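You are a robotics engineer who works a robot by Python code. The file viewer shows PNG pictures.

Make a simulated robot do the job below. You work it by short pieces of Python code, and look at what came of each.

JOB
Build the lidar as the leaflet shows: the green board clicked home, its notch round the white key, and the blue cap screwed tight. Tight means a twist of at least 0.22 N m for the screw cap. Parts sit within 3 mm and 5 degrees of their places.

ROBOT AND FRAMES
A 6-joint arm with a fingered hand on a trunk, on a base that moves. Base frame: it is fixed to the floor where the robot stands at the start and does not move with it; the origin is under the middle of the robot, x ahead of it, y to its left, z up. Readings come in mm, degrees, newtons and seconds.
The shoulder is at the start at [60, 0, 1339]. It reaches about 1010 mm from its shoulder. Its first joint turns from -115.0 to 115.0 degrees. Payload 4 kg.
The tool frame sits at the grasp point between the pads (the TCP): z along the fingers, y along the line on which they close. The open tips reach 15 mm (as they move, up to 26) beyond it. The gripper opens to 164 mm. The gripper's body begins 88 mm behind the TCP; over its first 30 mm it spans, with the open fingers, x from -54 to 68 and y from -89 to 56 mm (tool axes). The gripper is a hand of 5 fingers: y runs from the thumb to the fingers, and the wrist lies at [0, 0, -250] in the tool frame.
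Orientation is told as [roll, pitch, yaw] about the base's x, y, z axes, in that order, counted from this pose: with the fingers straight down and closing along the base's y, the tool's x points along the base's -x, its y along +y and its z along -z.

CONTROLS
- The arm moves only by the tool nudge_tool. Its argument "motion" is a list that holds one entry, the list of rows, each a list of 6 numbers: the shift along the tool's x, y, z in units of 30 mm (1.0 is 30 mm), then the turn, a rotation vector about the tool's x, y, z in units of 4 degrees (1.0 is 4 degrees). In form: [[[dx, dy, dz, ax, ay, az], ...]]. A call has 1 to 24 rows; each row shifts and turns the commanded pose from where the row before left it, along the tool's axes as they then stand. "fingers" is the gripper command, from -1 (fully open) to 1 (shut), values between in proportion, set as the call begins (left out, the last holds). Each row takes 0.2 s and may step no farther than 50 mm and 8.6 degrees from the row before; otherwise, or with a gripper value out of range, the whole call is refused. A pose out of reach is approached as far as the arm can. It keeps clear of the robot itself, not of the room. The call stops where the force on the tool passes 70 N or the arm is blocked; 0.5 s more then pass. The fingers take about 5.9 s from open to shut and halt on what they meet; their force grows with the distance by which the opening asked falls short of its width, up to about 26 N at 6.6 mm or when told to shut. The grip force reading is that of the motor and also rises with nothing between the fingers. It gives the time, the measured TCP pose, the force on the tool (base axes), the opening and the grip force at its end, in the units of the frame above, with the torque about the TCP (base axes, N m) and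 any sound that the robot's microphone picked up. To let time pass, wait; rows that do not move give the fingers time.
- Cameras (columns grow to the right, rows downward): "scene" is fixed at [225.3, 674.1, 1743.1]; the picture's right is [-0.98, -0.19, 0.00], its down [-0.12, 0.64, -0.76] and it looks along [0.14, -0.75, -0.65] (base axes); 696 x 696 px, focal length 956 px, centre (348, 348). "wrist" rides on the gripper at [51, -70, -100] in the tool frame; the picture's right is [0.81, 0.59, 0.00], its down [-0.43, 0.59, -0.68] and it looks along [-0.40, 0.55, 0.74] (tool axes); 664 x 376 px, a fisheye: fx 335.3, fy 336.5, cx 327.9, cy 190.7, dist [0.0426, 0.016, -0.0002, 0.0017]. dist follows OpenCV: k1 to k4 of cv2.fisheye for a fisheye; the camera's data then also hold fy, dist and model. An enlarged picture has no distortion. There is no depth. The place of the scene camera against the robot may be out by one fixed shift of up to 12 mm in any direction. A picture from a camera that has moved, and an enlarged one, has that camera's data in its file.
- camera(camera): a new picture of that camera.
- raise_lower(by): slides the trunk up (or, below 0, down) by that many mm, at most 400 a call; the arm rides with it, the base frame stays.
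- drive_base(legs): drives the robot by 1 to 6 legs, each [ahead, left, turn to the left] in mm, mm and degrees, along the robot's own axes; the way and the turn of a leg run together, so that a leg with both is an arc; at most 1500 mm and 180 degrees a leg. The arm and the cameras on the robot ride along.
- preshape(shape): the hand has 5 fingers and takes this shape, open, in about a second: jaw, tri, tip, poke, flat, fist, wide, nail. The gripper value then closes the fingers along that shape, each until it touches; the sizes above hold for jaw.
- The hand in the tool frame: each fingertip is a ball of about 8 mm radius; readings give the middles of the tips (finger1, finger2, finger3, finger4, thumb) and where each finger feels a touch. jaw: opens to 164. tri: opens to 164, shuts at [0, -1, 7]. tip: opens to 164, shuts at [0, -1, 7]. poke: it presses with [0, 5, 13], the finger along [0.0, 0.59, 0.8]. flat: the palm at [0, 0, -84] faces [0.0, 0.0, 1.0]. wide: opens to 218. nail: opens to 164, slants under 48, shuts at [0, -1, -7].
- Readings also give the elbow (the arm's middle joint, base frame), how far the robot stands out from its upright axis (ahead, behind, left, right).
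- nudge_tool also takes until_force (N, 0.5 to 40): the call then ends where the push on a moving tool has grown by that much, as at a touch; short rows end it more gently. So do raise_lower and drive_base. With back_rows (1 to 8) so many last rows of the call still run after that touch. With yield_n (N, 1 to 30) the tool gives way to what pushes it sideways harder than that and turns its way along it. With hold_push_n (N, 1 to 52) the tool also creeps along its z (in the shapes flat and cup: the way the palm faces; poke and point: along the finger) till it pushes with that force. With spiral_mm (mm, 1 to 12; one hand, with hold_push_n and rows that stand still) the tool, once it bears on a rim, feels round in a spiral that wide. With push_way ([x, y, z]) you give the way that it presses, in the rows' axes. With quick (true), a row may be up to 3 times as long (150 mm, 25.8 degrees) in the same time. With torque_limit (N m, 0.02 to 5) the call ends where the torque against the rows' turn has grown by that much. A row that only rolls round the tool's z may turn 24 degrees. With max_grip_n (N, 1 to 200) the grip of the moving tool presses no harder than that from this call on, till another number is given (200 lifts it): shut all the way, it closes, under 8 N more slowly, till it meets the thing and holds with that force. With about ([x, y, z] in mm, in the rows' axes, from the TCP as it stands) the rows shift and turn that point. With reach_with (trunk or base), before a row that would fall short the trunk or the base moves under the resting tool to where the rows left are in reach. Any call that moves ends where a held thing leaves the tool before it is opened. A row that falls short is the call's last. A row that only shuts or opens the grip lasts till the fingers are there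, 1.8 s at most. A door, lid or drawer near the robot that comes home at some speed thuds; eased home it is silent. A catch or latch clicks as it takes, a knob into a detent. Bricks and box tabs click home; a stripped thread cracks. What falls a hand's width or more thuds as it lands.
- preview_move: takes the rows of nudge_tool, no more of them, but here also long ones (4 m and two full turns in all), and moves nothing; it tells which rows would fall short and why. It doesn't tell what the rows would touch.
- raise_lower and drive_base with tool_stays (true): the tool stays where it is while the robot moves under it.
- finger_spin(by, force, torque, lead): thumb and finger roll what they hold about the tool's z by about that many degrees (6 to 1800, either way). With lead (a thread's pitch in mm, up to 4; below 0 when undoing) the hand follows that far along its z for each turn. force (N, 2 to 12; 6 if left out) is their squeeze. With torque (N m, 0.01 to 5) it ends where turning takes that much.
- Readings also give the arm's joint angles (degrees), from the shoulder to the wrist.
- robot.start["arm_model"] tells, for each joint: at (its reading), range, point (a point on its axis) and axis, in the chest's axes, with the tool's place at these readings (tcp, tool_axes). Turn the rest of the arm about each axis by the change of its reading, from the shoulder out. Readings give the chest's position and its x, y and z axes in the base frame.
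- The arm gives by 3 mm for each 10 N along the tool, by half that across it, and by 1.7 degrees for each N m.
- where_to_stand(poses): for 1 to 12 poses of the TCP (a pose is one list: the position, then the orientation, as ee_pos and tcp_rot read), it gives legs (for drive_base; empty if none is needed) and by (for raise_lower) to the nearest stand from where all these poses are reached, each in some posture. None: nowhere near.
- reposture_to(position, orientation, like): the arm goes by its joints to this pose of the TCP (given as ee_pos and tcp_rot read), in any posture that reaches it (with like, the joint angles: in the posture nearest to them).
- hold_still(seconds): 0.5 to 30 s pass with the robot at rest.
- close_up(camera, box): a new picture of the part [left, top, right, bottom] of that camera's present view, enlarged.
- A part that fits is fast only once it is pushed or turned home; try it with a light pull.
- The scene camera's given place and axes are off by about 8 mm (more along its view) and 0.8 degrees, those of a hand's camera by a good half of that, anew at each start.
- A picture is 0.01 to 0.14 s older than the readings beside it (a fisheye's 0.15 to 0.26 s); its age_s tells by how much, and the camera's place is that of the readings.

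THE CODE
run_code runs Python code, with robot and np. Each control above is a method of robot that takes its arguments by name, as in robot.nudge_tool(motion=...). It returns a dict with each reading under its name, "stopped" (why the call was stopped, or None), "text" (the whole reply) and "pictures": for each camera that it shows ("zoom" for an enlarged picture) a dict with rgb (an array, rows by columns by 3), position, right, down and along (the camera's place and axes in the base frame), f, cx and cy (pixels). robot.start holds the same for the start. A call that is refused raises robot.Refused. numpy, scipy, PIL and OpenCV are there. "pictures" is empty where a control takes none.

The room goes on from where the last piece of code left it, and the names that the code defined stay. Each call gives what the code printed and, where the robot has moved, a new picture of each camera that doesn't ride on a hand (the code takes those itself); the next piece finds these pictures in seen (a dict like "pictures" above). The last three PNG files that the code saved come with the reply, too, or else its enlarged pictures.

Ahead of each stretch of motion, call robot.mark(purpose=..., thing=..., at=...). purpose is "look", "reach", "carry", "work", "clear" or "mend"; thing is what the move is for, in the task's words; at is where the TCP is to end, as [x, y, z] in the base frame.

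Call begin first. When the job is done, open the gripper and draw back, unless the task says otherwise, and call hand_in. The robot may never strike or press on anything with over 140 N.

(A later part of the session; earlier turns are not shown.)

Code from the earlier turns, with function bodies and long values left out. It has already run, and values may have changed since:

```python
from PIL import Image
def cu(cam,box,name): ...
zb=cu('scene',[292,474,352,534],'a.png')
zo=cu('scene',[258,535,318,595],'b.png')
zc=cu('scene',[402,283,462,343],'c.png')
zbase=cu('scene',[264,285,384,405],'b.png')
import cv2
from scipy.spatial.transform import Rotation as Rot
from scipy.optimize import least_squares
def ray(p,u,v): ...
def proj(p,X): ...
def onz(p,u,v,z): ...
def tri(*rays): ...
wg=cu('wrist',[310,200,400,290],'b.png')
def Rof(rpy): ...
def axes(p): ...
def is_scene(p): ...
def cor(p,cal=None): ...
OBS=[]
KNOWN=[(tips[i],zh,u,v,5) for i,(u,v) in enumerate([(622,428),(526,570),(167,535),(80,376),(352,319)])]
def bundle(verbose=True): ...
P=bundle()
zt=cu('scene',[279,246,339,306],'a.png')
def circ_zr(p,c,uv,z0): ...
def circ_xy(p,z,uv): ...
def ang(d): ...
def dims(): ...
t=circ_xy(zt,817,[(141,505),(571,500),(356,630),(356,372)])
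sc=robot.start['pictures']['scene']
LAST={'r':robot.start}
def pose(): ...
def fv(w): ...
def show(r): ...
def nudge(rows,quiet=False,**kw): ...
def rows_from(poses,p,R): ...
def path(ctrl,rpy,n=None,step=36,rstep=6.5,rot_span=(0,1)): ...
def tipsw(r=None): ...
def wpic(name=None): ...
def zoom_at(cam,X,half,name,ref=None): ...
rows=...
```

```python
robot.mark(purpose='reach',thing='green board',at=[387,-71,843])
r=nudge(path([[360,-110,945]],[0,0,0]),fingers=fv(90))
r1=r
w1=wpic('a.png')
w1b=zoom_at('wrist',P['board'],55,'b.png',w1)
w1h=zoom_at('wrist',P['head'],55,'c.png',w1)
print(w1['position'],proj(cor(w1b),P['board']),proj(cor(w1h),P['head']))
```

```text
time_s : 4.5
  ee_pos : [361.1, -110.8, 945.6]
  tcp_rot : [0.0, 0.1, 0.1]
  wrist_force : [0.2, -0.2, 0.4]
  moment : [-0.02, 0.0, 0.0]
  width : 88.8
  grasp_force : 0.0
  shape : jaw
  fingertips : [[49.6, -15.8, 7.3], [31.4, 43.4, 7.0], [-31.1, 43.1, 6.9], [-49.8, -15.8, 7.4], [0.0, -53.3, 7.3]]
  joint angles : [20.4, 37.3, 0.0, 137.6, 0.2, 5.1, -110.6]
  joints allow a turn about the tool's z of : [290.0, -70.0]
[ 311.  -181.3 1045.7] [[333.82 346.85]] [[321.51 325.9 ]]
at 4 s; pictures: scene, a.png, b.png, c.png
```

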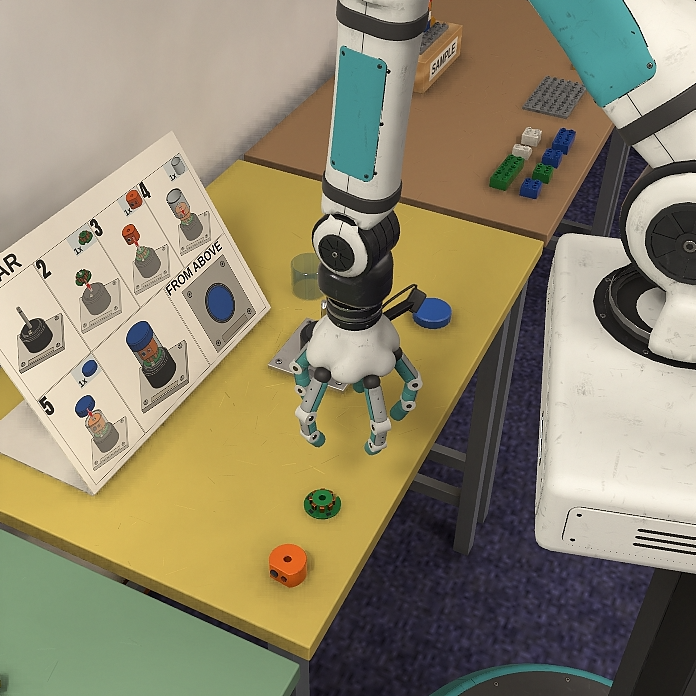

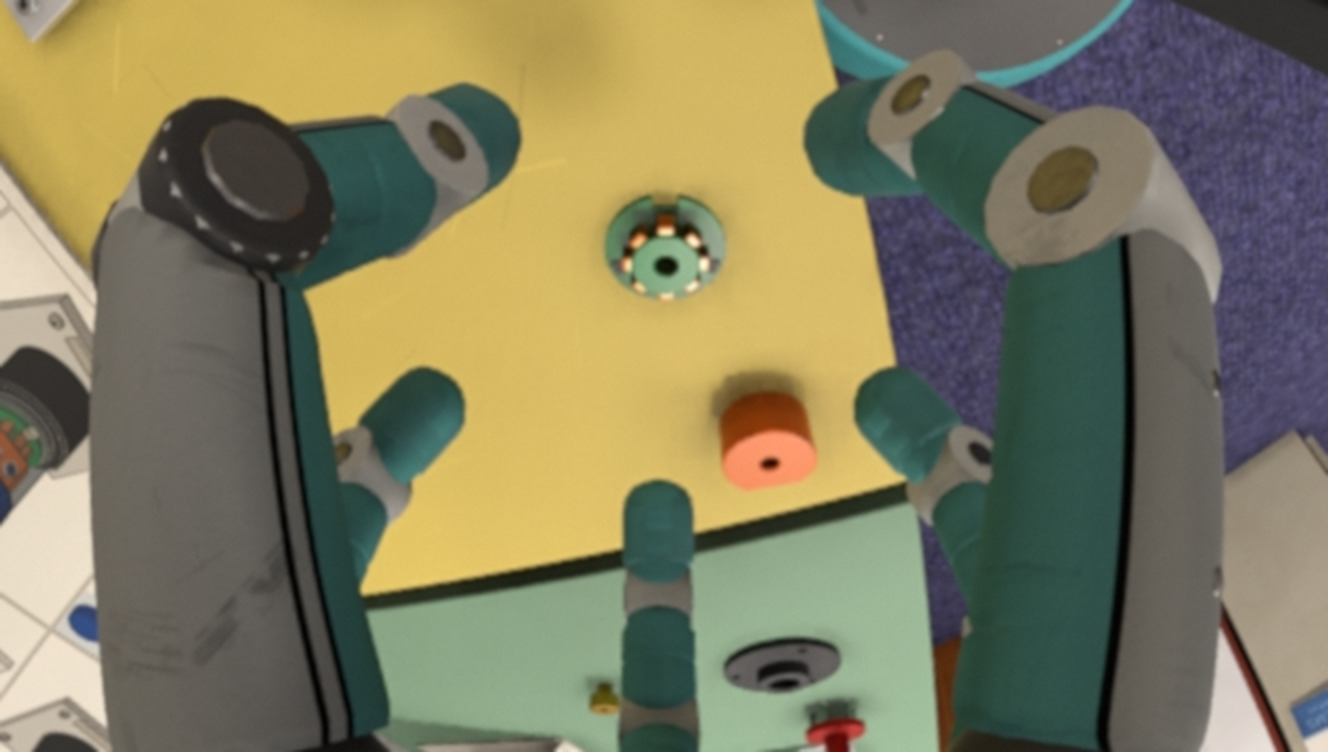

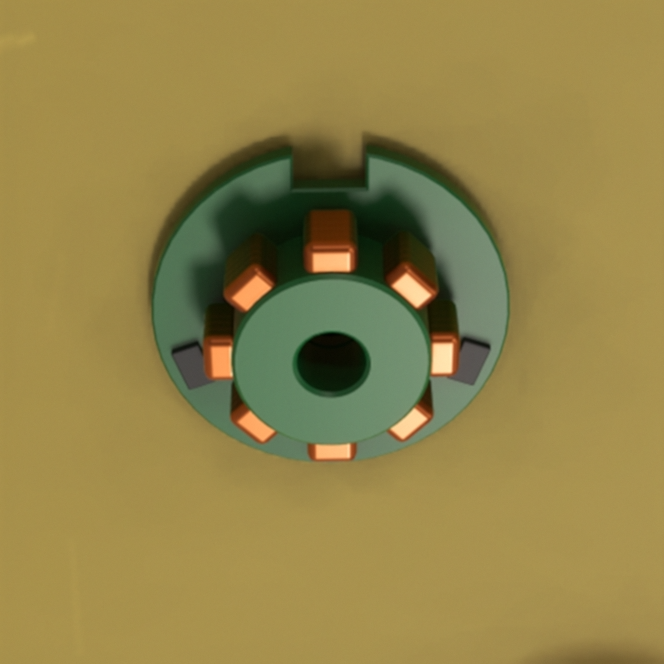

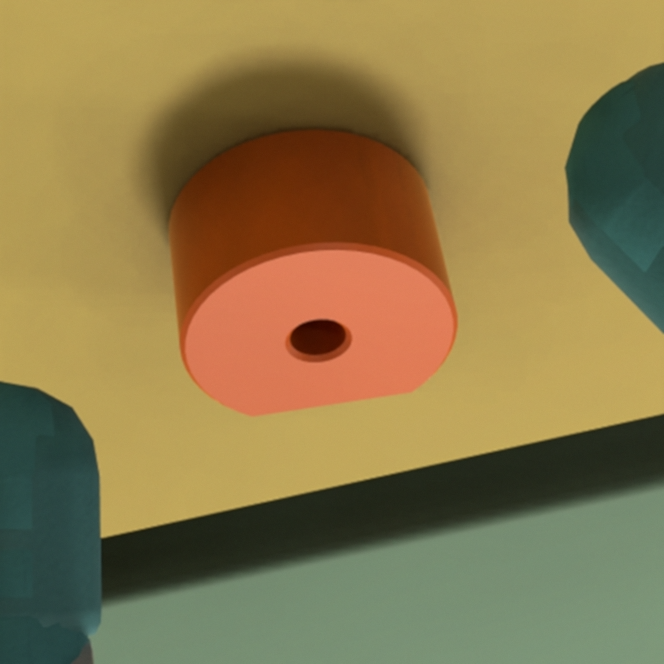

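```python
OBS+=[('board',w1b,331.5,363,1.5),('head',w1h,319,340,1.5)]
P=bundle()
def draw(p,curves,name,scale=1,col=(255,0,0)):
    im=cv2.resize(p['rgb'],None,fx=scale,fy=scale,interpolation=cv2.INTER_CUBIC).copy()
    for C in curves:
        uv=proj(cor(p),C)*scale
        for a in uv: cv2.circle(im,(int(round((a[0]-.5)*16)),int(round((a[1]-.5)*16))),12,col,-1,cv2.LINE_AA,4)
    Image.fromarray(im).save(name)
def ball(p,X,r=8,n=30):
    d=X-cor(p)['position'];d/=np.linalg.norm(d);a=np.cross(d,[0.3,0.2,1]);a/=np.linalg.norm(a);b=np.cross(d,a)
    t=np.linspace(0,2*np.pi,n,endpoint=False)[:,None];return X+r*(np.cos(t)*a+np.sin(t)*b)
def ring(c,z,r,n=48):
    t=np.linspace(0,2*np.pi,n,endpoint=False);return np.stack([c[0]+r*np.cos(t),c[1]+r*np.sin(t),z+0*t],1)
tp=tipsw()
zh1=zoom_at('scene',tp.mean(0),70,'a.png')
draw(zh1,[ball(zh1,X) for X in tp],'a.png')
wf=cu('wrist',[170,0,490,320],'b.png')
draw(wf,[ball(wf,X) for X in tp],'b.png',2)
print(proj(cor(zh1),tp),proj(cor(wf),tp)*2)
```

```text
cost 6.9790293455015835 n 80 max 1.5985117871776444
scene [-0.87  4.55  5.51 -0.47  0.55 -0.45] [4.06 4.44 5.31 0.22 0.19 0.16]
wrist [-1.   -1.47  4.8   0.02 -0.07  0.01] [2.02 2.64 1.69 0.13 0.12 0.2 ]
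A [ 384.47 -374.26  831.06] [1.54 2.72 2.71]
B [ 409.53 -281.71  831.06] [1.59 2.69 2.71]
C [ 501.69 -305.94  831.07] [1.87 2.76 2.71]
D [ 477.38 -399.44  831.06] [1.82 2.79 2.71]
board [388.22 -69.77 834.3 ] [1.69 2.67 2.9 ]
cap [ 301.6  -462.28  835.05] [1.45 2.84 2.69]
head [405.9   35.96 846.88] [1.83 2.86 2.78]
key [ 422.85 -335.39  872.32] [1.66 2.73 2.59]
post [ 443.24 -340.38  921.64] [1.64 2.72 2.35]
[[569.5  334.39]
 [452.43 501.98]
 [185.26 461.95]
 [160.21 277.44]
 [391.72 200.07]] [[1019.15  373.53]
 [1083.41  844.64]
 [ 668.1  1026.51]
 [ 265.49  842.65]
 [ 318.6   361.89]]
at 4 s; pictures: a.png, b.png
```

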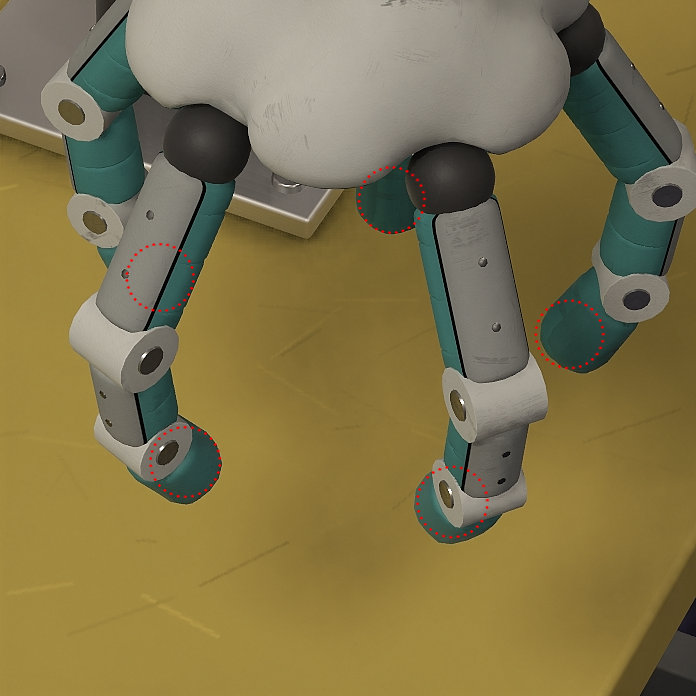

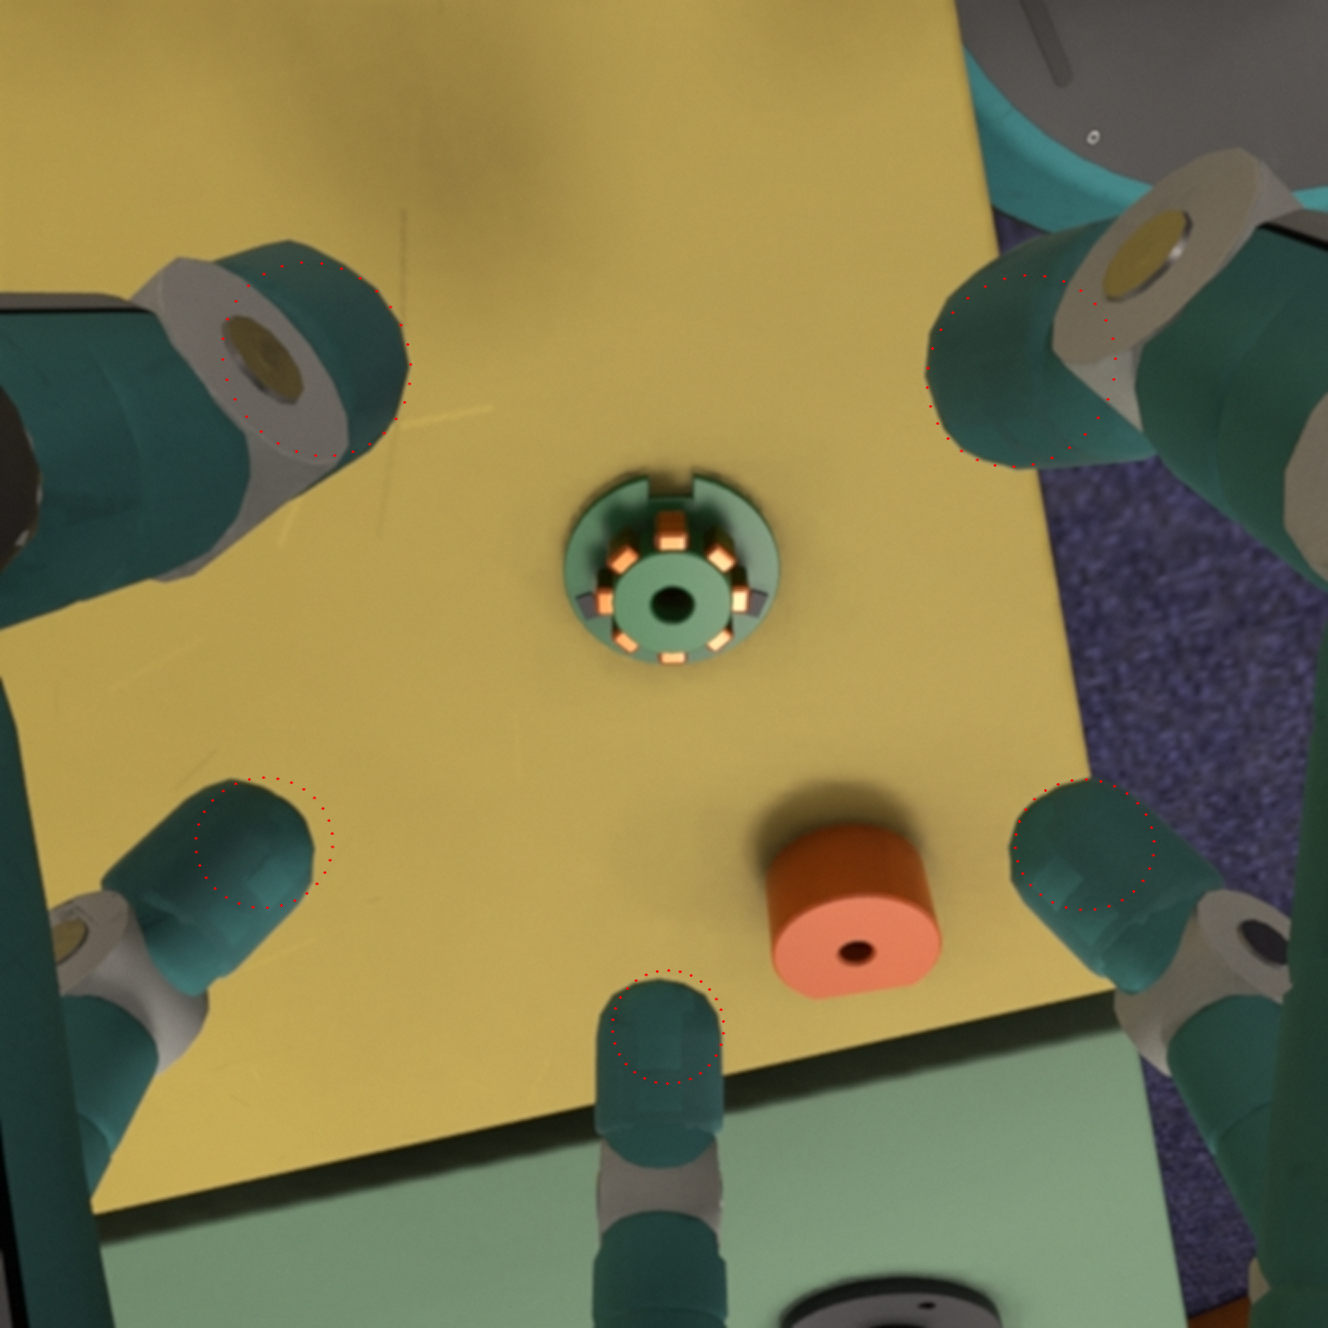

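```python
KNOWN+=[(tp[i],wf,u/2,v/2,3) for i,(u,v) in enumerate([(1027,365),(1085,850),(659,1039),(241,850),(308,355)])]
KNOWN+=[(tp[i],zh1,u,v,3) for i,(u,v) in {0:(575,336),1:(453,505),2:(183,465),4:(391,198)}.items()]
P=bundle()
b=P['board']
r=nudge(path([[b[0]-3,b[1]-4,905],[b[0],b[1],866]],[0,0,0],n=6),fingers=fv(52))
r2=r
w2=wpic('a.png')
w2b=zoom_at('wrist',P['board'],75,'b.png',w2)
zh2=zoom_at('scene',P['board']+[0,0,15],58,'c.png')
print(w2['position'],proj(cor(w2b),P['board']))
```

```text
cost 15.532410005619964 n 98 max 2.5603922252524494
scene [-1.7   3.13  7.12 -0.54  0.59 -0.49] [3.45 4.13 2.52 0.2  0.17 0.08]
wrist [-0.33 -2.09  7.68 -0.07 -0.13 -0.07] [0.59 0.6  0.73 0.11 0.11 0.16]
A [ 384.09 -373.17  831.72] [0.82 0.61 1.05]
B [ 409.11 -280.98  831.72] [0.71 0.59 1.05]
C [ 501.02 -304.99  831.73] [0.92 0.66 1.05]
D [ 476.74 -398.12  831.72] [1.02 0.67 1.06]
board [387.95 -69.66 834.82] [0.39 0.43 0.69]
cap [ 301.36 -460.72  835.97] [0.98 0.87 1.42]
head [405.72  35.39 846.78] [0.42 0.55 0.68]
key [ 422.34 -334.45  872.81] [0.89 0.65 1.09]
post [ 442.7  -339.38  921.98] [0.79 0.55 0.83]
  time_s : 6.1
  ee_pos : [386.4, -69.1, 866.1]
  tcp_rot : [-0.1, 0.2, 0.0]
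  wrist_force : [-0.2, 0.2, 0.0]
  moment : [-0.01, 0.0, 0.0]
  width : 52.2
  grasp_force : 0.0
  shape : jaw
  fingertips : [[32.3, -11.0, 6.0], [19.3, 27.3, 6.4], [-18.9, 26.8, 7.0], [-31.7, -10.9, 5.7], [-0.2, -33.7, 6.2]]
  joint angles : [12.0, 52.7, 0.0, 128.7, 1.3, -1.3, -103.2]
  joints allow a turn about the tool's z of : [310.0, -110.0]
[ 338.2 -138.   965.3] [[334.12 349.2 ]]
at 6 s; pictures: scene, a.png, b.png, c.png
```

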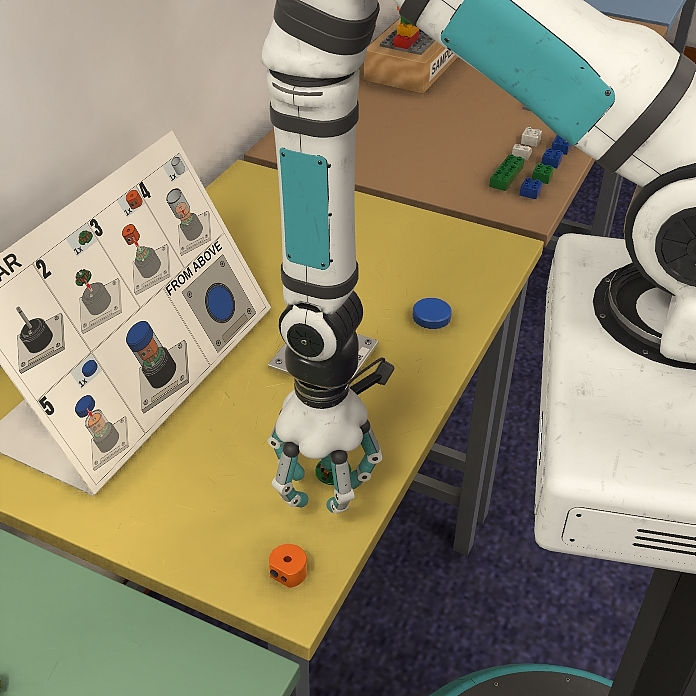

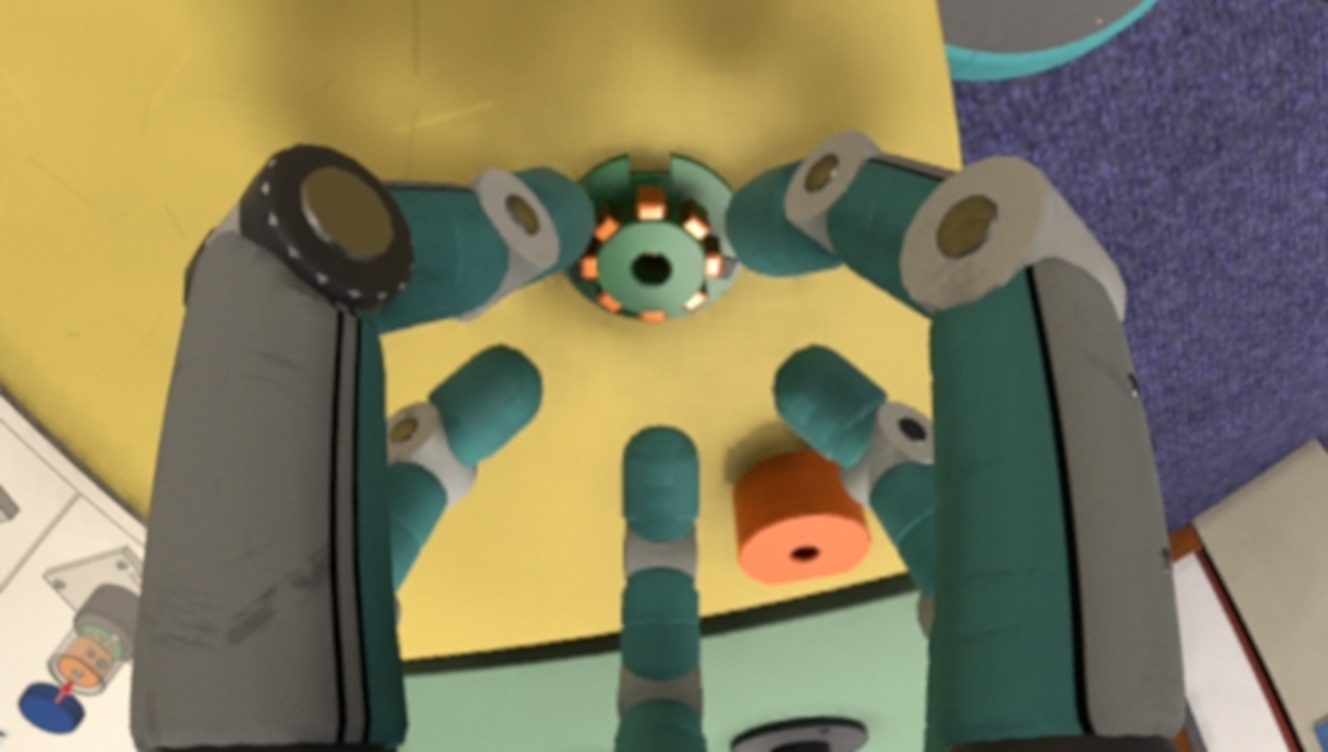

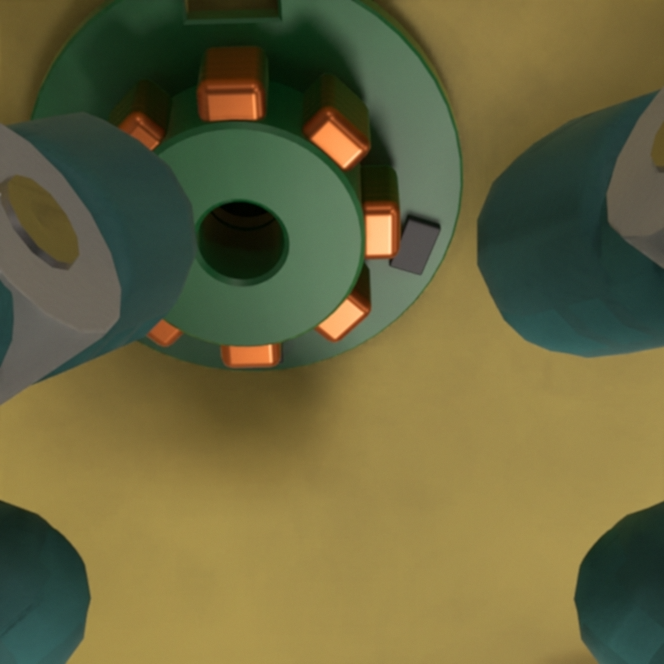

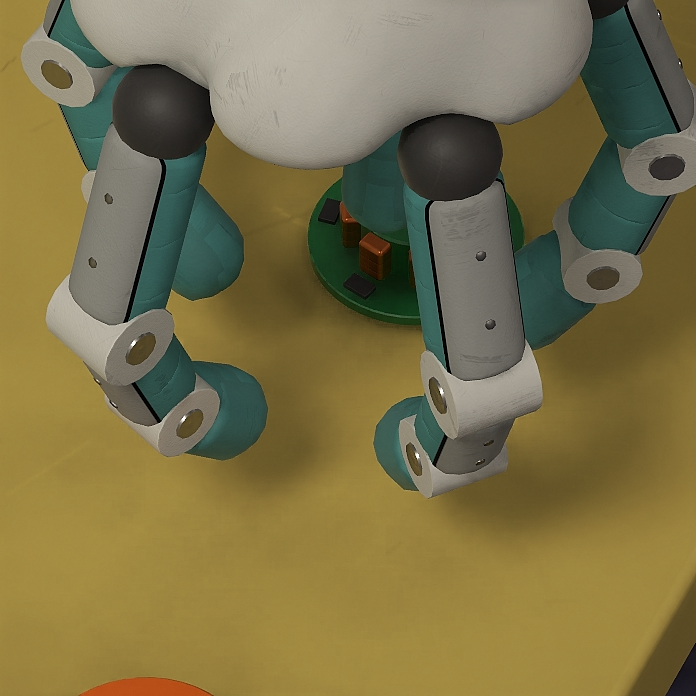

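```python
w2=wpic('a.png')
zs=cu('scene',[260,400,400,540],'b.png')
r=robot.camera(camera='scene');Image.fromarray(r['pictures']['scene']['rgb']).save('c.png');print(r['text'],w2['position'])
```

```text
taken [ 338.  -138.1  965.3]
at 6 s; pictures: a.png, b.png, c.png
```

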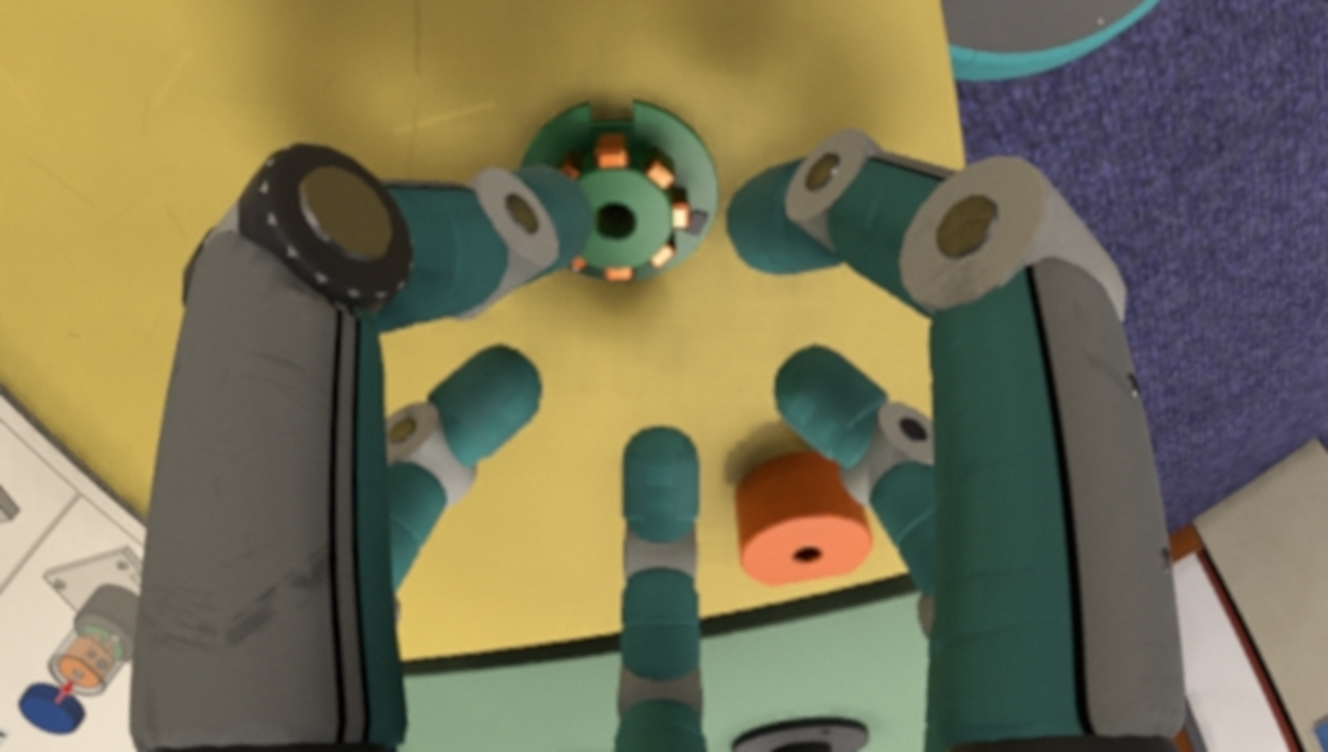

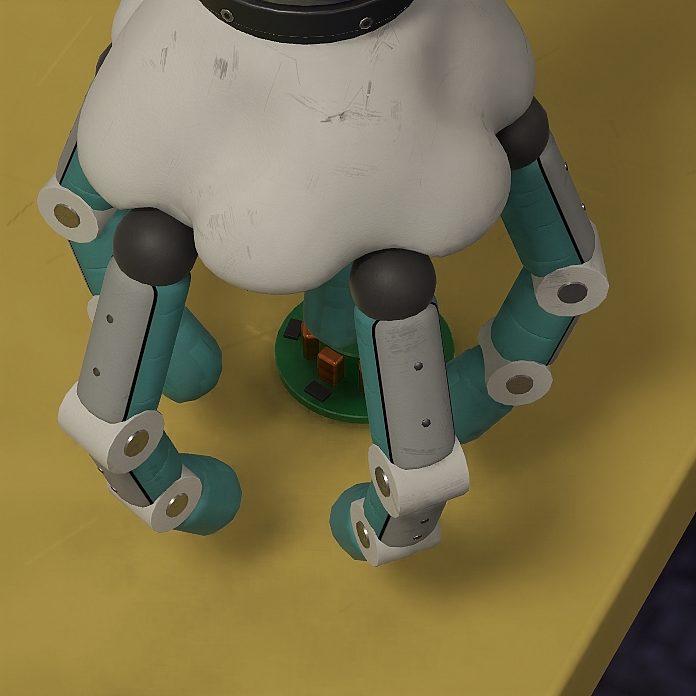

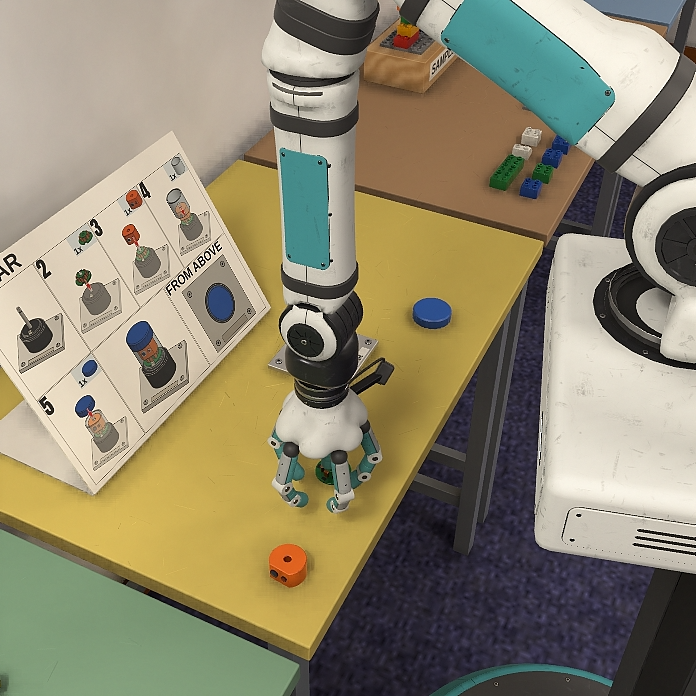

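```python
w2b=cu('wrist',[250,40,370,160],'a.png')
z2b=cu('scene',[303,442,363,502],'b.png')
print(onz(cor(w2),615/2,220/2,834.8))
print(circ_xy(zh2,824,[(308,238),(524,238),(415,318),(340,295)]))
print(tri(ray(cor(w2),698/2,221/2),ray(cor(zh2),360,285)))
print(tri(ray(cor(w2),618/2,192/2),ray(cor(zh2),416,236)))
```

```text
[387.86 -85.46 834.8 ]
(array([ 385.55, -124.77,   22.8 ]), array([-0.03,  0.01, -0.04,  0.06]))
(array([379.45, -82.84, 851.61]), [np.float64(9.675154119599698), np.float64(9.675154119599613)])
(array([378.44, -97.45, 854.41]), [np.float64(1.815448767540729), np.float64(1.8154487675407538)])
at 6 s; pictures: a.png, b.png
```

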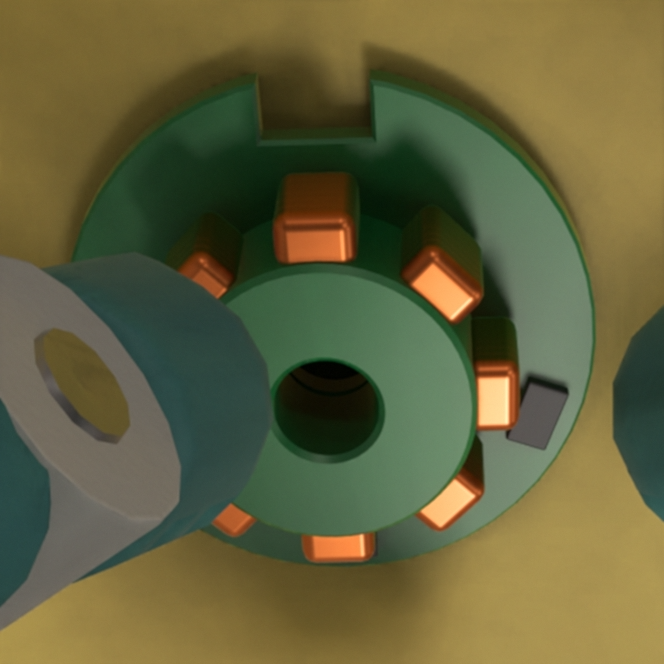

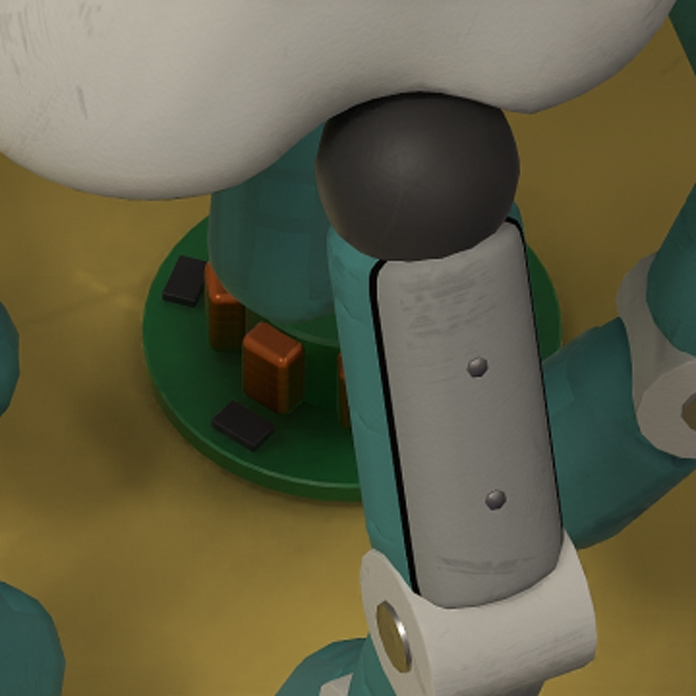

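```python
r=robot.hold_still(seconds=1.0);LAST['r']=r;show(r)
w2=wpic('a.png')
zs=cu('scene',[260,400,400,540],'b.png')
```

```text
time_s : 7.3
  ee_pos : [386.3, -69.4, 866.5]
  tcp_rot : [-0.1, 0.1, 0.0]
  wrist_force : [-0.3, 0.6, -0.5]
  mean force : [0.05, -0.37, 0.11]
  moment : [-0.01, -0.02, -0.02]
  width : 52.2
  grasp_force : 0.1
  shape : jaw
  fingertips : [[31.9, -10.9, 7.0], [18.4, 26.8, 7.1], [-18.9, 26.8, 7.0], [-31.7, -10.9, 5.7], [-0.2, -33.7, 6.2]]
  joint angles : [12.0, 52.6, 0.0, 128.7, 1.0, -1.3, -103.0]
at 7 s; pictures: scene, a.png, b.png
```

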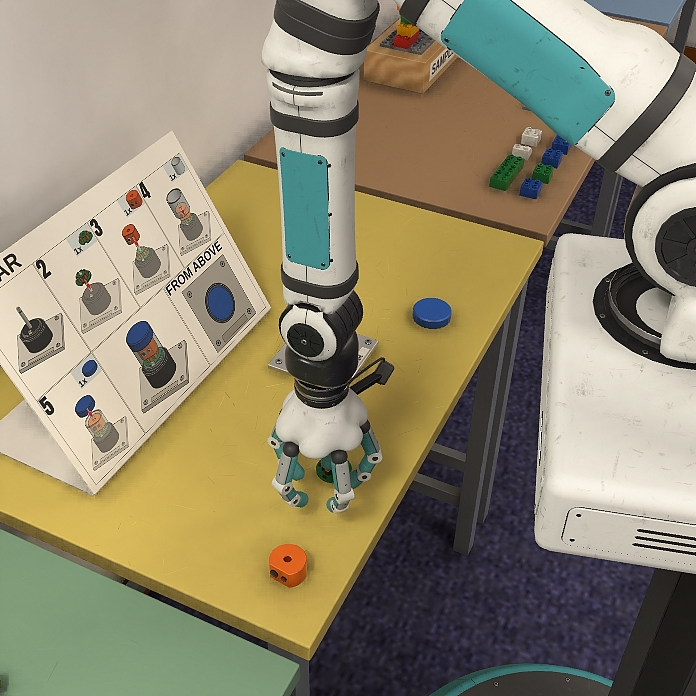

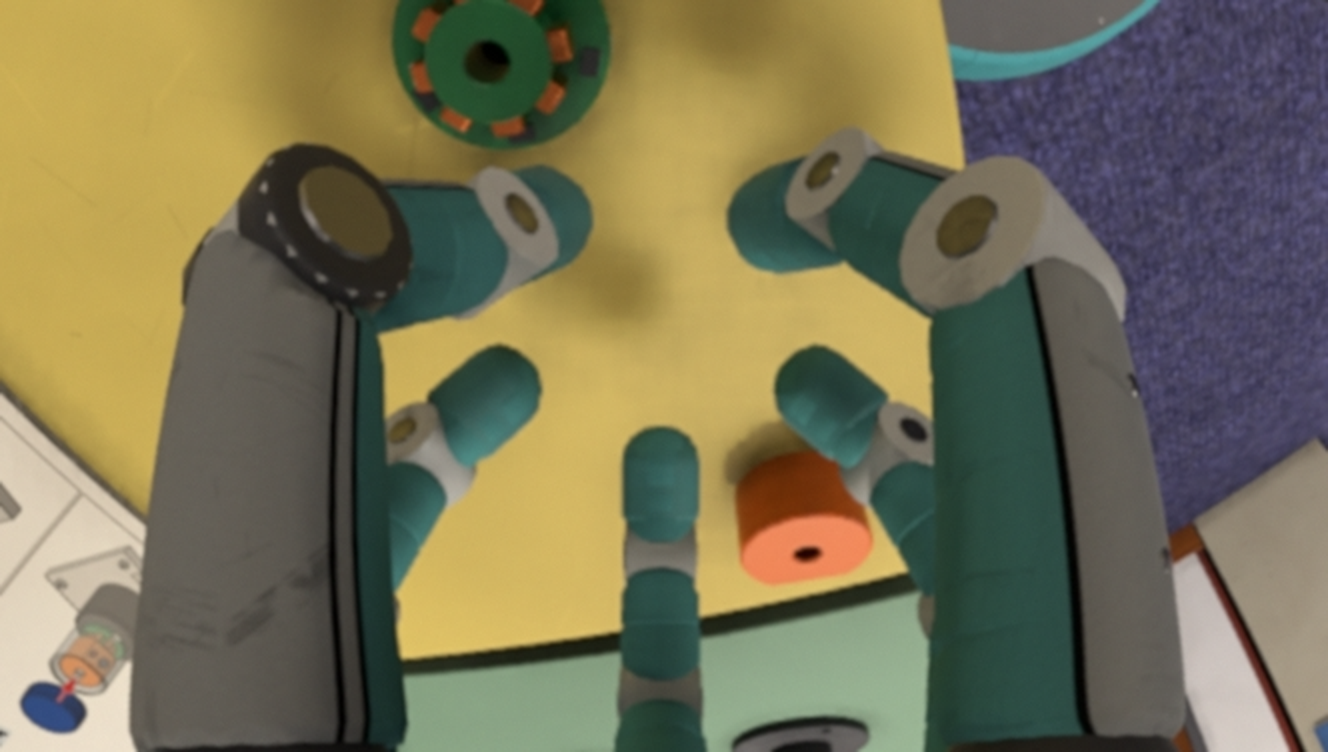

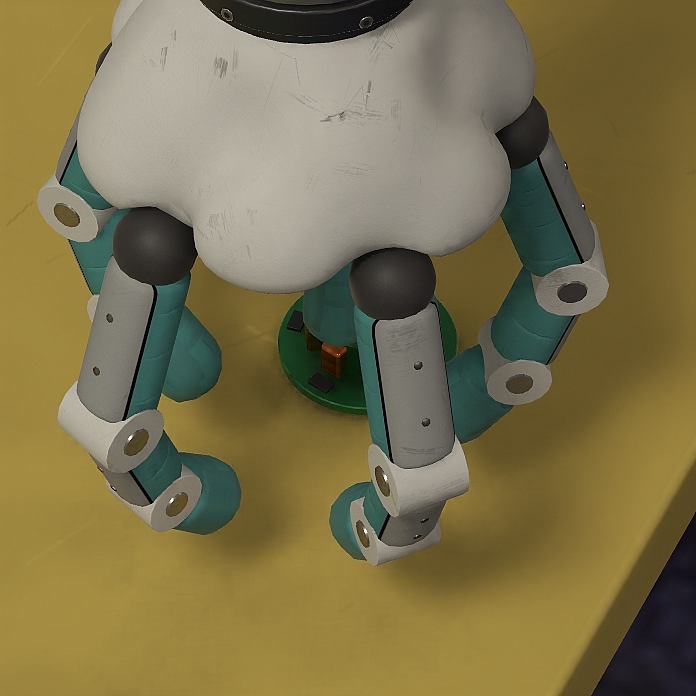

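```python
w2b=cu('wrist',[190,0,310,120],'a.png')
w2h=zoom_at('wrist',P['head'],55,'b.png',w2)
z2b=cu('scene',[303,442,363,502],'c.png')
print(onz(cor(w2),487/2,62/2,834.8))
print(circ_xy(zs,824,[(278,340),(457,340),(360,410)]))
print(proj(cor(w2h),P['head']))
```

```text
[ 386.03 -126.74  834.8 ]
(array([ 385.3 , -127.4 ,   22.85]), array([ 0.,  0., -0.]))
[[312.64 308.15]]
at 7 s; pictures: a.png, b.png, c.png
```

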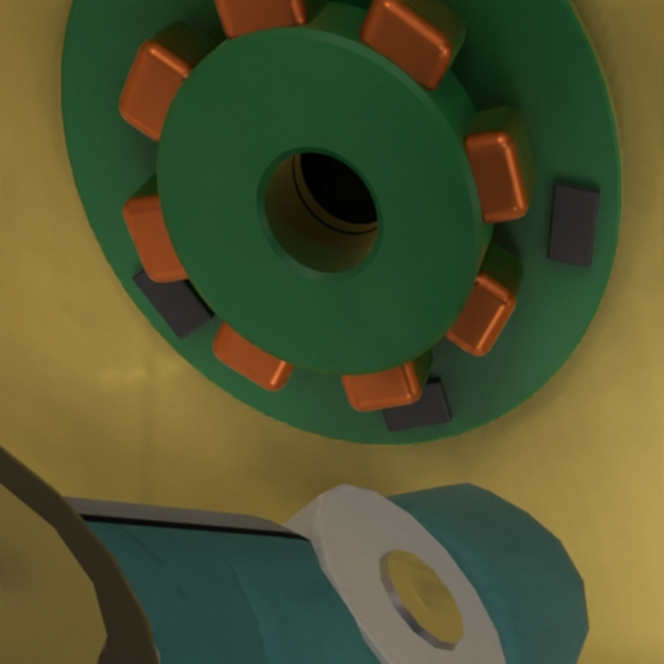

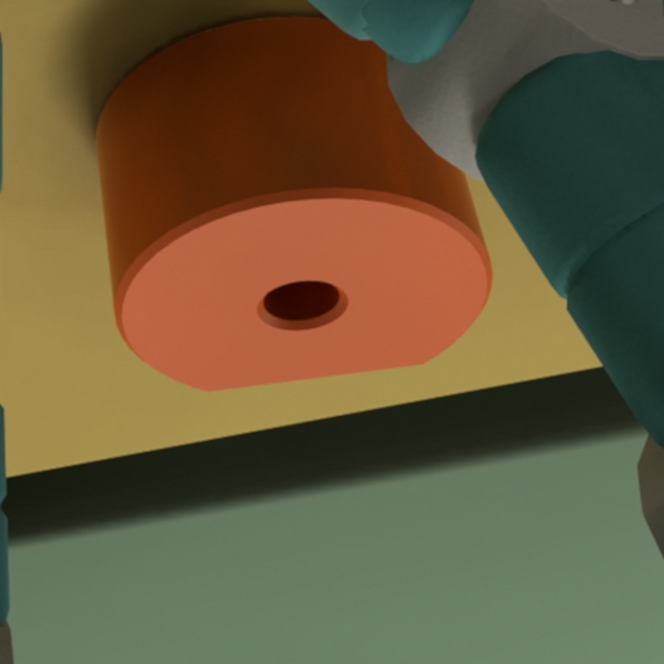

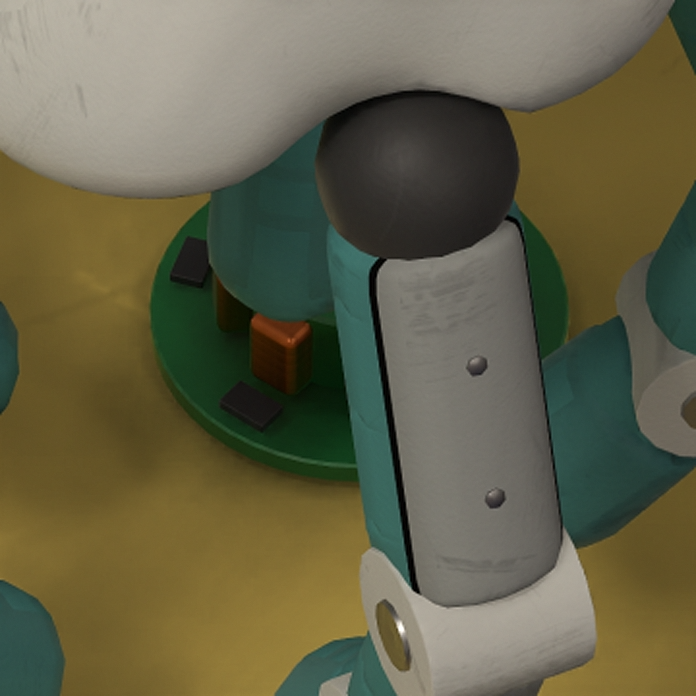

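```python
OBS+=[('head',w2h,302.5,305.5,2)]
P=bundle()
zt_=P['board'][2]
c,_=circ_xy(w2b,zt_,[(257,195),(384,222),(305,146),(335,279)]);print(c,_)
b2=np.array([c[0],c[1],zt_])
for uv in [(497,178),(482,313),(381,388),(252,358),(154,92),(409,42)]:
    d=onz(cor(w2b),*uv,zt_-1)-b2;print(ang(d),np.linalg.norm(d[:2]),ang(d)%45)
print('chips new',[ang(onz(cor(w2b),*uv,zt_-9.5)-b2) for uv in [(573,225),(417,410),(173,300)]])
print('chips old',[ang(onz(cor(zb),*uv,zt_-9.5)-P['board']) for uv in [(425,461),(220,429),(191,270)]])
print('chips new scene',onz(cor(z2b),251,402,zt_-9.5),onz(cor(w2b),417,410,zt_-9.5))
print(circ_xy(z2b,zt_-10.8,[(150,310),(569,310),(350,466),(220,424)]))
dims()
```

```text
cost 16.76524942620711 n 106 max 2.5246458547480093
scene [-1.4   3.05  6.69 -0.54  0.57 -0.47] [3.44 4.12 2.49 0.2  0.17 0.07]
wrist [ 0.2  -1.99  7.57 -0.04 -0.2  -0.11] [0.47 0.48 0.72 0.1  0.1  0.16]
A [ 384.25 -373.31  831.64] [0.82 0.6  1.03]
B [ 409.28 -281.09  831.64] [0.71 0.58 1.03]
C [ 501.25 -305.14  831.65] [0.9  0.65 1.03]
D [ 476.97 -398.31  831.64] [1.01 0.66 1.03]
board [388.12 -69.77 834.63] [0.37 0.42 0.65]
cap [ 301.49 -460.9   835.82] [0.98 0.86 1.4 ]
head [405.95  35.25 846.49] [0.39 0.54 0.6 ]
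key [ 422.51 -334.56  872.76] [0.88 0.64 1.07]
post [ 442.89 -339.51  921.95] [0.78 0.54 0.81]
[ 385.94 -126.35    4.77] [ 0.05  0.05 -0.05 -0.04]
153.36599817878977 13.871889092224027 18.365998178789766
110.15540993285687 13.730012244319747 20.15540993285687
63.38735734668067 13.852145434299224 18.387357346680673
18.44587788742278 13.761442895106732 18.44587788742278
-72.18842608883574 13.640455196853837 17.81157391116426
-162.52646725372273 13.923123484251297 17.47353274627727
chips new [np.float64(133.34869738715844), np.float64(63.52474041557052), np.float64(-6.315810032040294)]
chips old [np.float64(124.96560632785648), np.float64(54.97224167533977), np.float64(-14.20444272597478)]
chips new scene [ 394.09 -111.15  825.13] [ 394.47 -109.21  825.13]
(array([ 385.49, -128.2 ,   22.91]), array([ 0.06, -0.02,  0.09, -0.13]))
board [388.12 -69.77 834.63]
 hub top (array([834.22,  12.33]), array([-0.15,  0.03,  0.06,  0.06]))
 hole (array([834.19,   4.34]), array([-0.02,  0.04, -0.01, -0.01]))
 disc top (array([823.45,  22.9 ]), array([-0.04,  0.05,  0.16,  0.04, -0.21]))
 disc bot (array([821.  ,  22.94]), array([-0.03,  0.03, -0.  ]))
 coil top (array([833.32,  15.71]), array([ 0.17,  0.23, -0.2 , -0.2 ]))
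 notch 9.20979464970431 -125.77427384252519 145.3221389289176
 notch w 9.147706910552909 -125.102883655 18.395656191793606
 coil dir -170.27060306576695 -79.87860687022717
head [405.95  35.25 846.49]
 top (array([845.68,  21.4 ]), array([-0.07,  0.12,  0.01,  0.01, -0.06]))
 bot (array([821.53,  21.48]), array([ 0.01,  0.  , -0.01]))
 hole (array([845.72,   4.36]), array([-0.05, -0.  ,  0.03,  0.02]))
 flat 68.1880266139292 16.042740810573957 25.722957504303523
cap [ 301.49 -460.9   835.82]
 top (array([835.84,  27.04]), array([-0.11, -0.05,  0.07,  0.08]))
 rim (array([834.02,  29.32]), array([-0.15,  0.13,  0.02]))
 bot (array([820.45,  29.59]), array([-0.43,  0.36,  0.07]))
post [ 442.89 -339.51  921.95]
 step top (array([868.48,  24.21]), array([-0.1,  0.1, -0. ]))
 step rim (array([867.  ,  25.43]), array([-0.09,  0.09, -0.  ]))
 step bot (array([862.29,  25.49]), array([-0.08,  0.08, -0.  ]))
 body rim (array([860.42,  33.95]), array([-0.2,  0.2, -0. ]))
 body bot (array([828.39,  33.59]), array([ 0.04, -0.04,  0.  ]))
 post bot (array([868.4 ,   4.01]), array([-0.08,  0.09, -0.  ]))
 thread bot (array([875.31,  44.45]), array([ 1.39,  1.38, -2.77]))
 key [ 422.51 -334.56  872.76] 166.3506110536332 20.972084726918958 165.12780874803886 75.10566655705139
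[array([-18.89,   0.49, -49.19]), array([-23.76,   1.41, -49.19]), array([-21.66,   9.49, -49.19]), array([-16.81,   8.58, -49.19])]
at 7 s; pictures: none, as the robot has not moved
```

```python
robot.mark(purpose='reach',thing='green board',at=[386,-126.5,839])
r=nudge(path([[385.9,-126.5,868],[385.9,-126.5,868],[385.9,-126.5,839]],[0,0,9],n=9),fingers=fv(49))
w3=wpic('a.png')
w3b=zoom_at('wrist',b2,90,'b.png',w3)
z3b=zoom_at('scene',b2,45,'c.png')
print(w3['position'],proj(cor(w3b),b2));print(tipsw())
```

```text
time_s : 9.4
  ee_pos : [387.4, -126.8, 839.1]
  tcp_rot : [0.2, 0.1, 8.9]
  wrist_force : [-0.5, -0.4, 0.4]
  moment : [0.0, 0.04, -0.01]
  width : 49.7
  grasp_force : 0.1
  shape : jaw
  fingertips : [[30.7, -10.1, 6.4], [18.9, 25.7, 6.3], [-18.0, 25.6, 5.8], [-30.8, -9.4, 5.5], [0.2, -31.7, 6.3]]
  joint angles : [21.4, 57.7, 0.0, 123.3, -8.1, -0.9, -112.2]
  joints allow a turn about the tool's z of : [340.0, -120.0]
[ 349.7 -203.5  936.6] [[329.76 339.1 ]]
[[ 358.62 -141.51  832.72]
 [ 364.74 -104.31  832.92]
 [ 401.21  -98.71  833.36]
 [ 419.27 -131.3   833.51]
 [ 392.09 -158.13  832.69]]
at 9 s; pictures: scene, a.png, b.png, c.png
```

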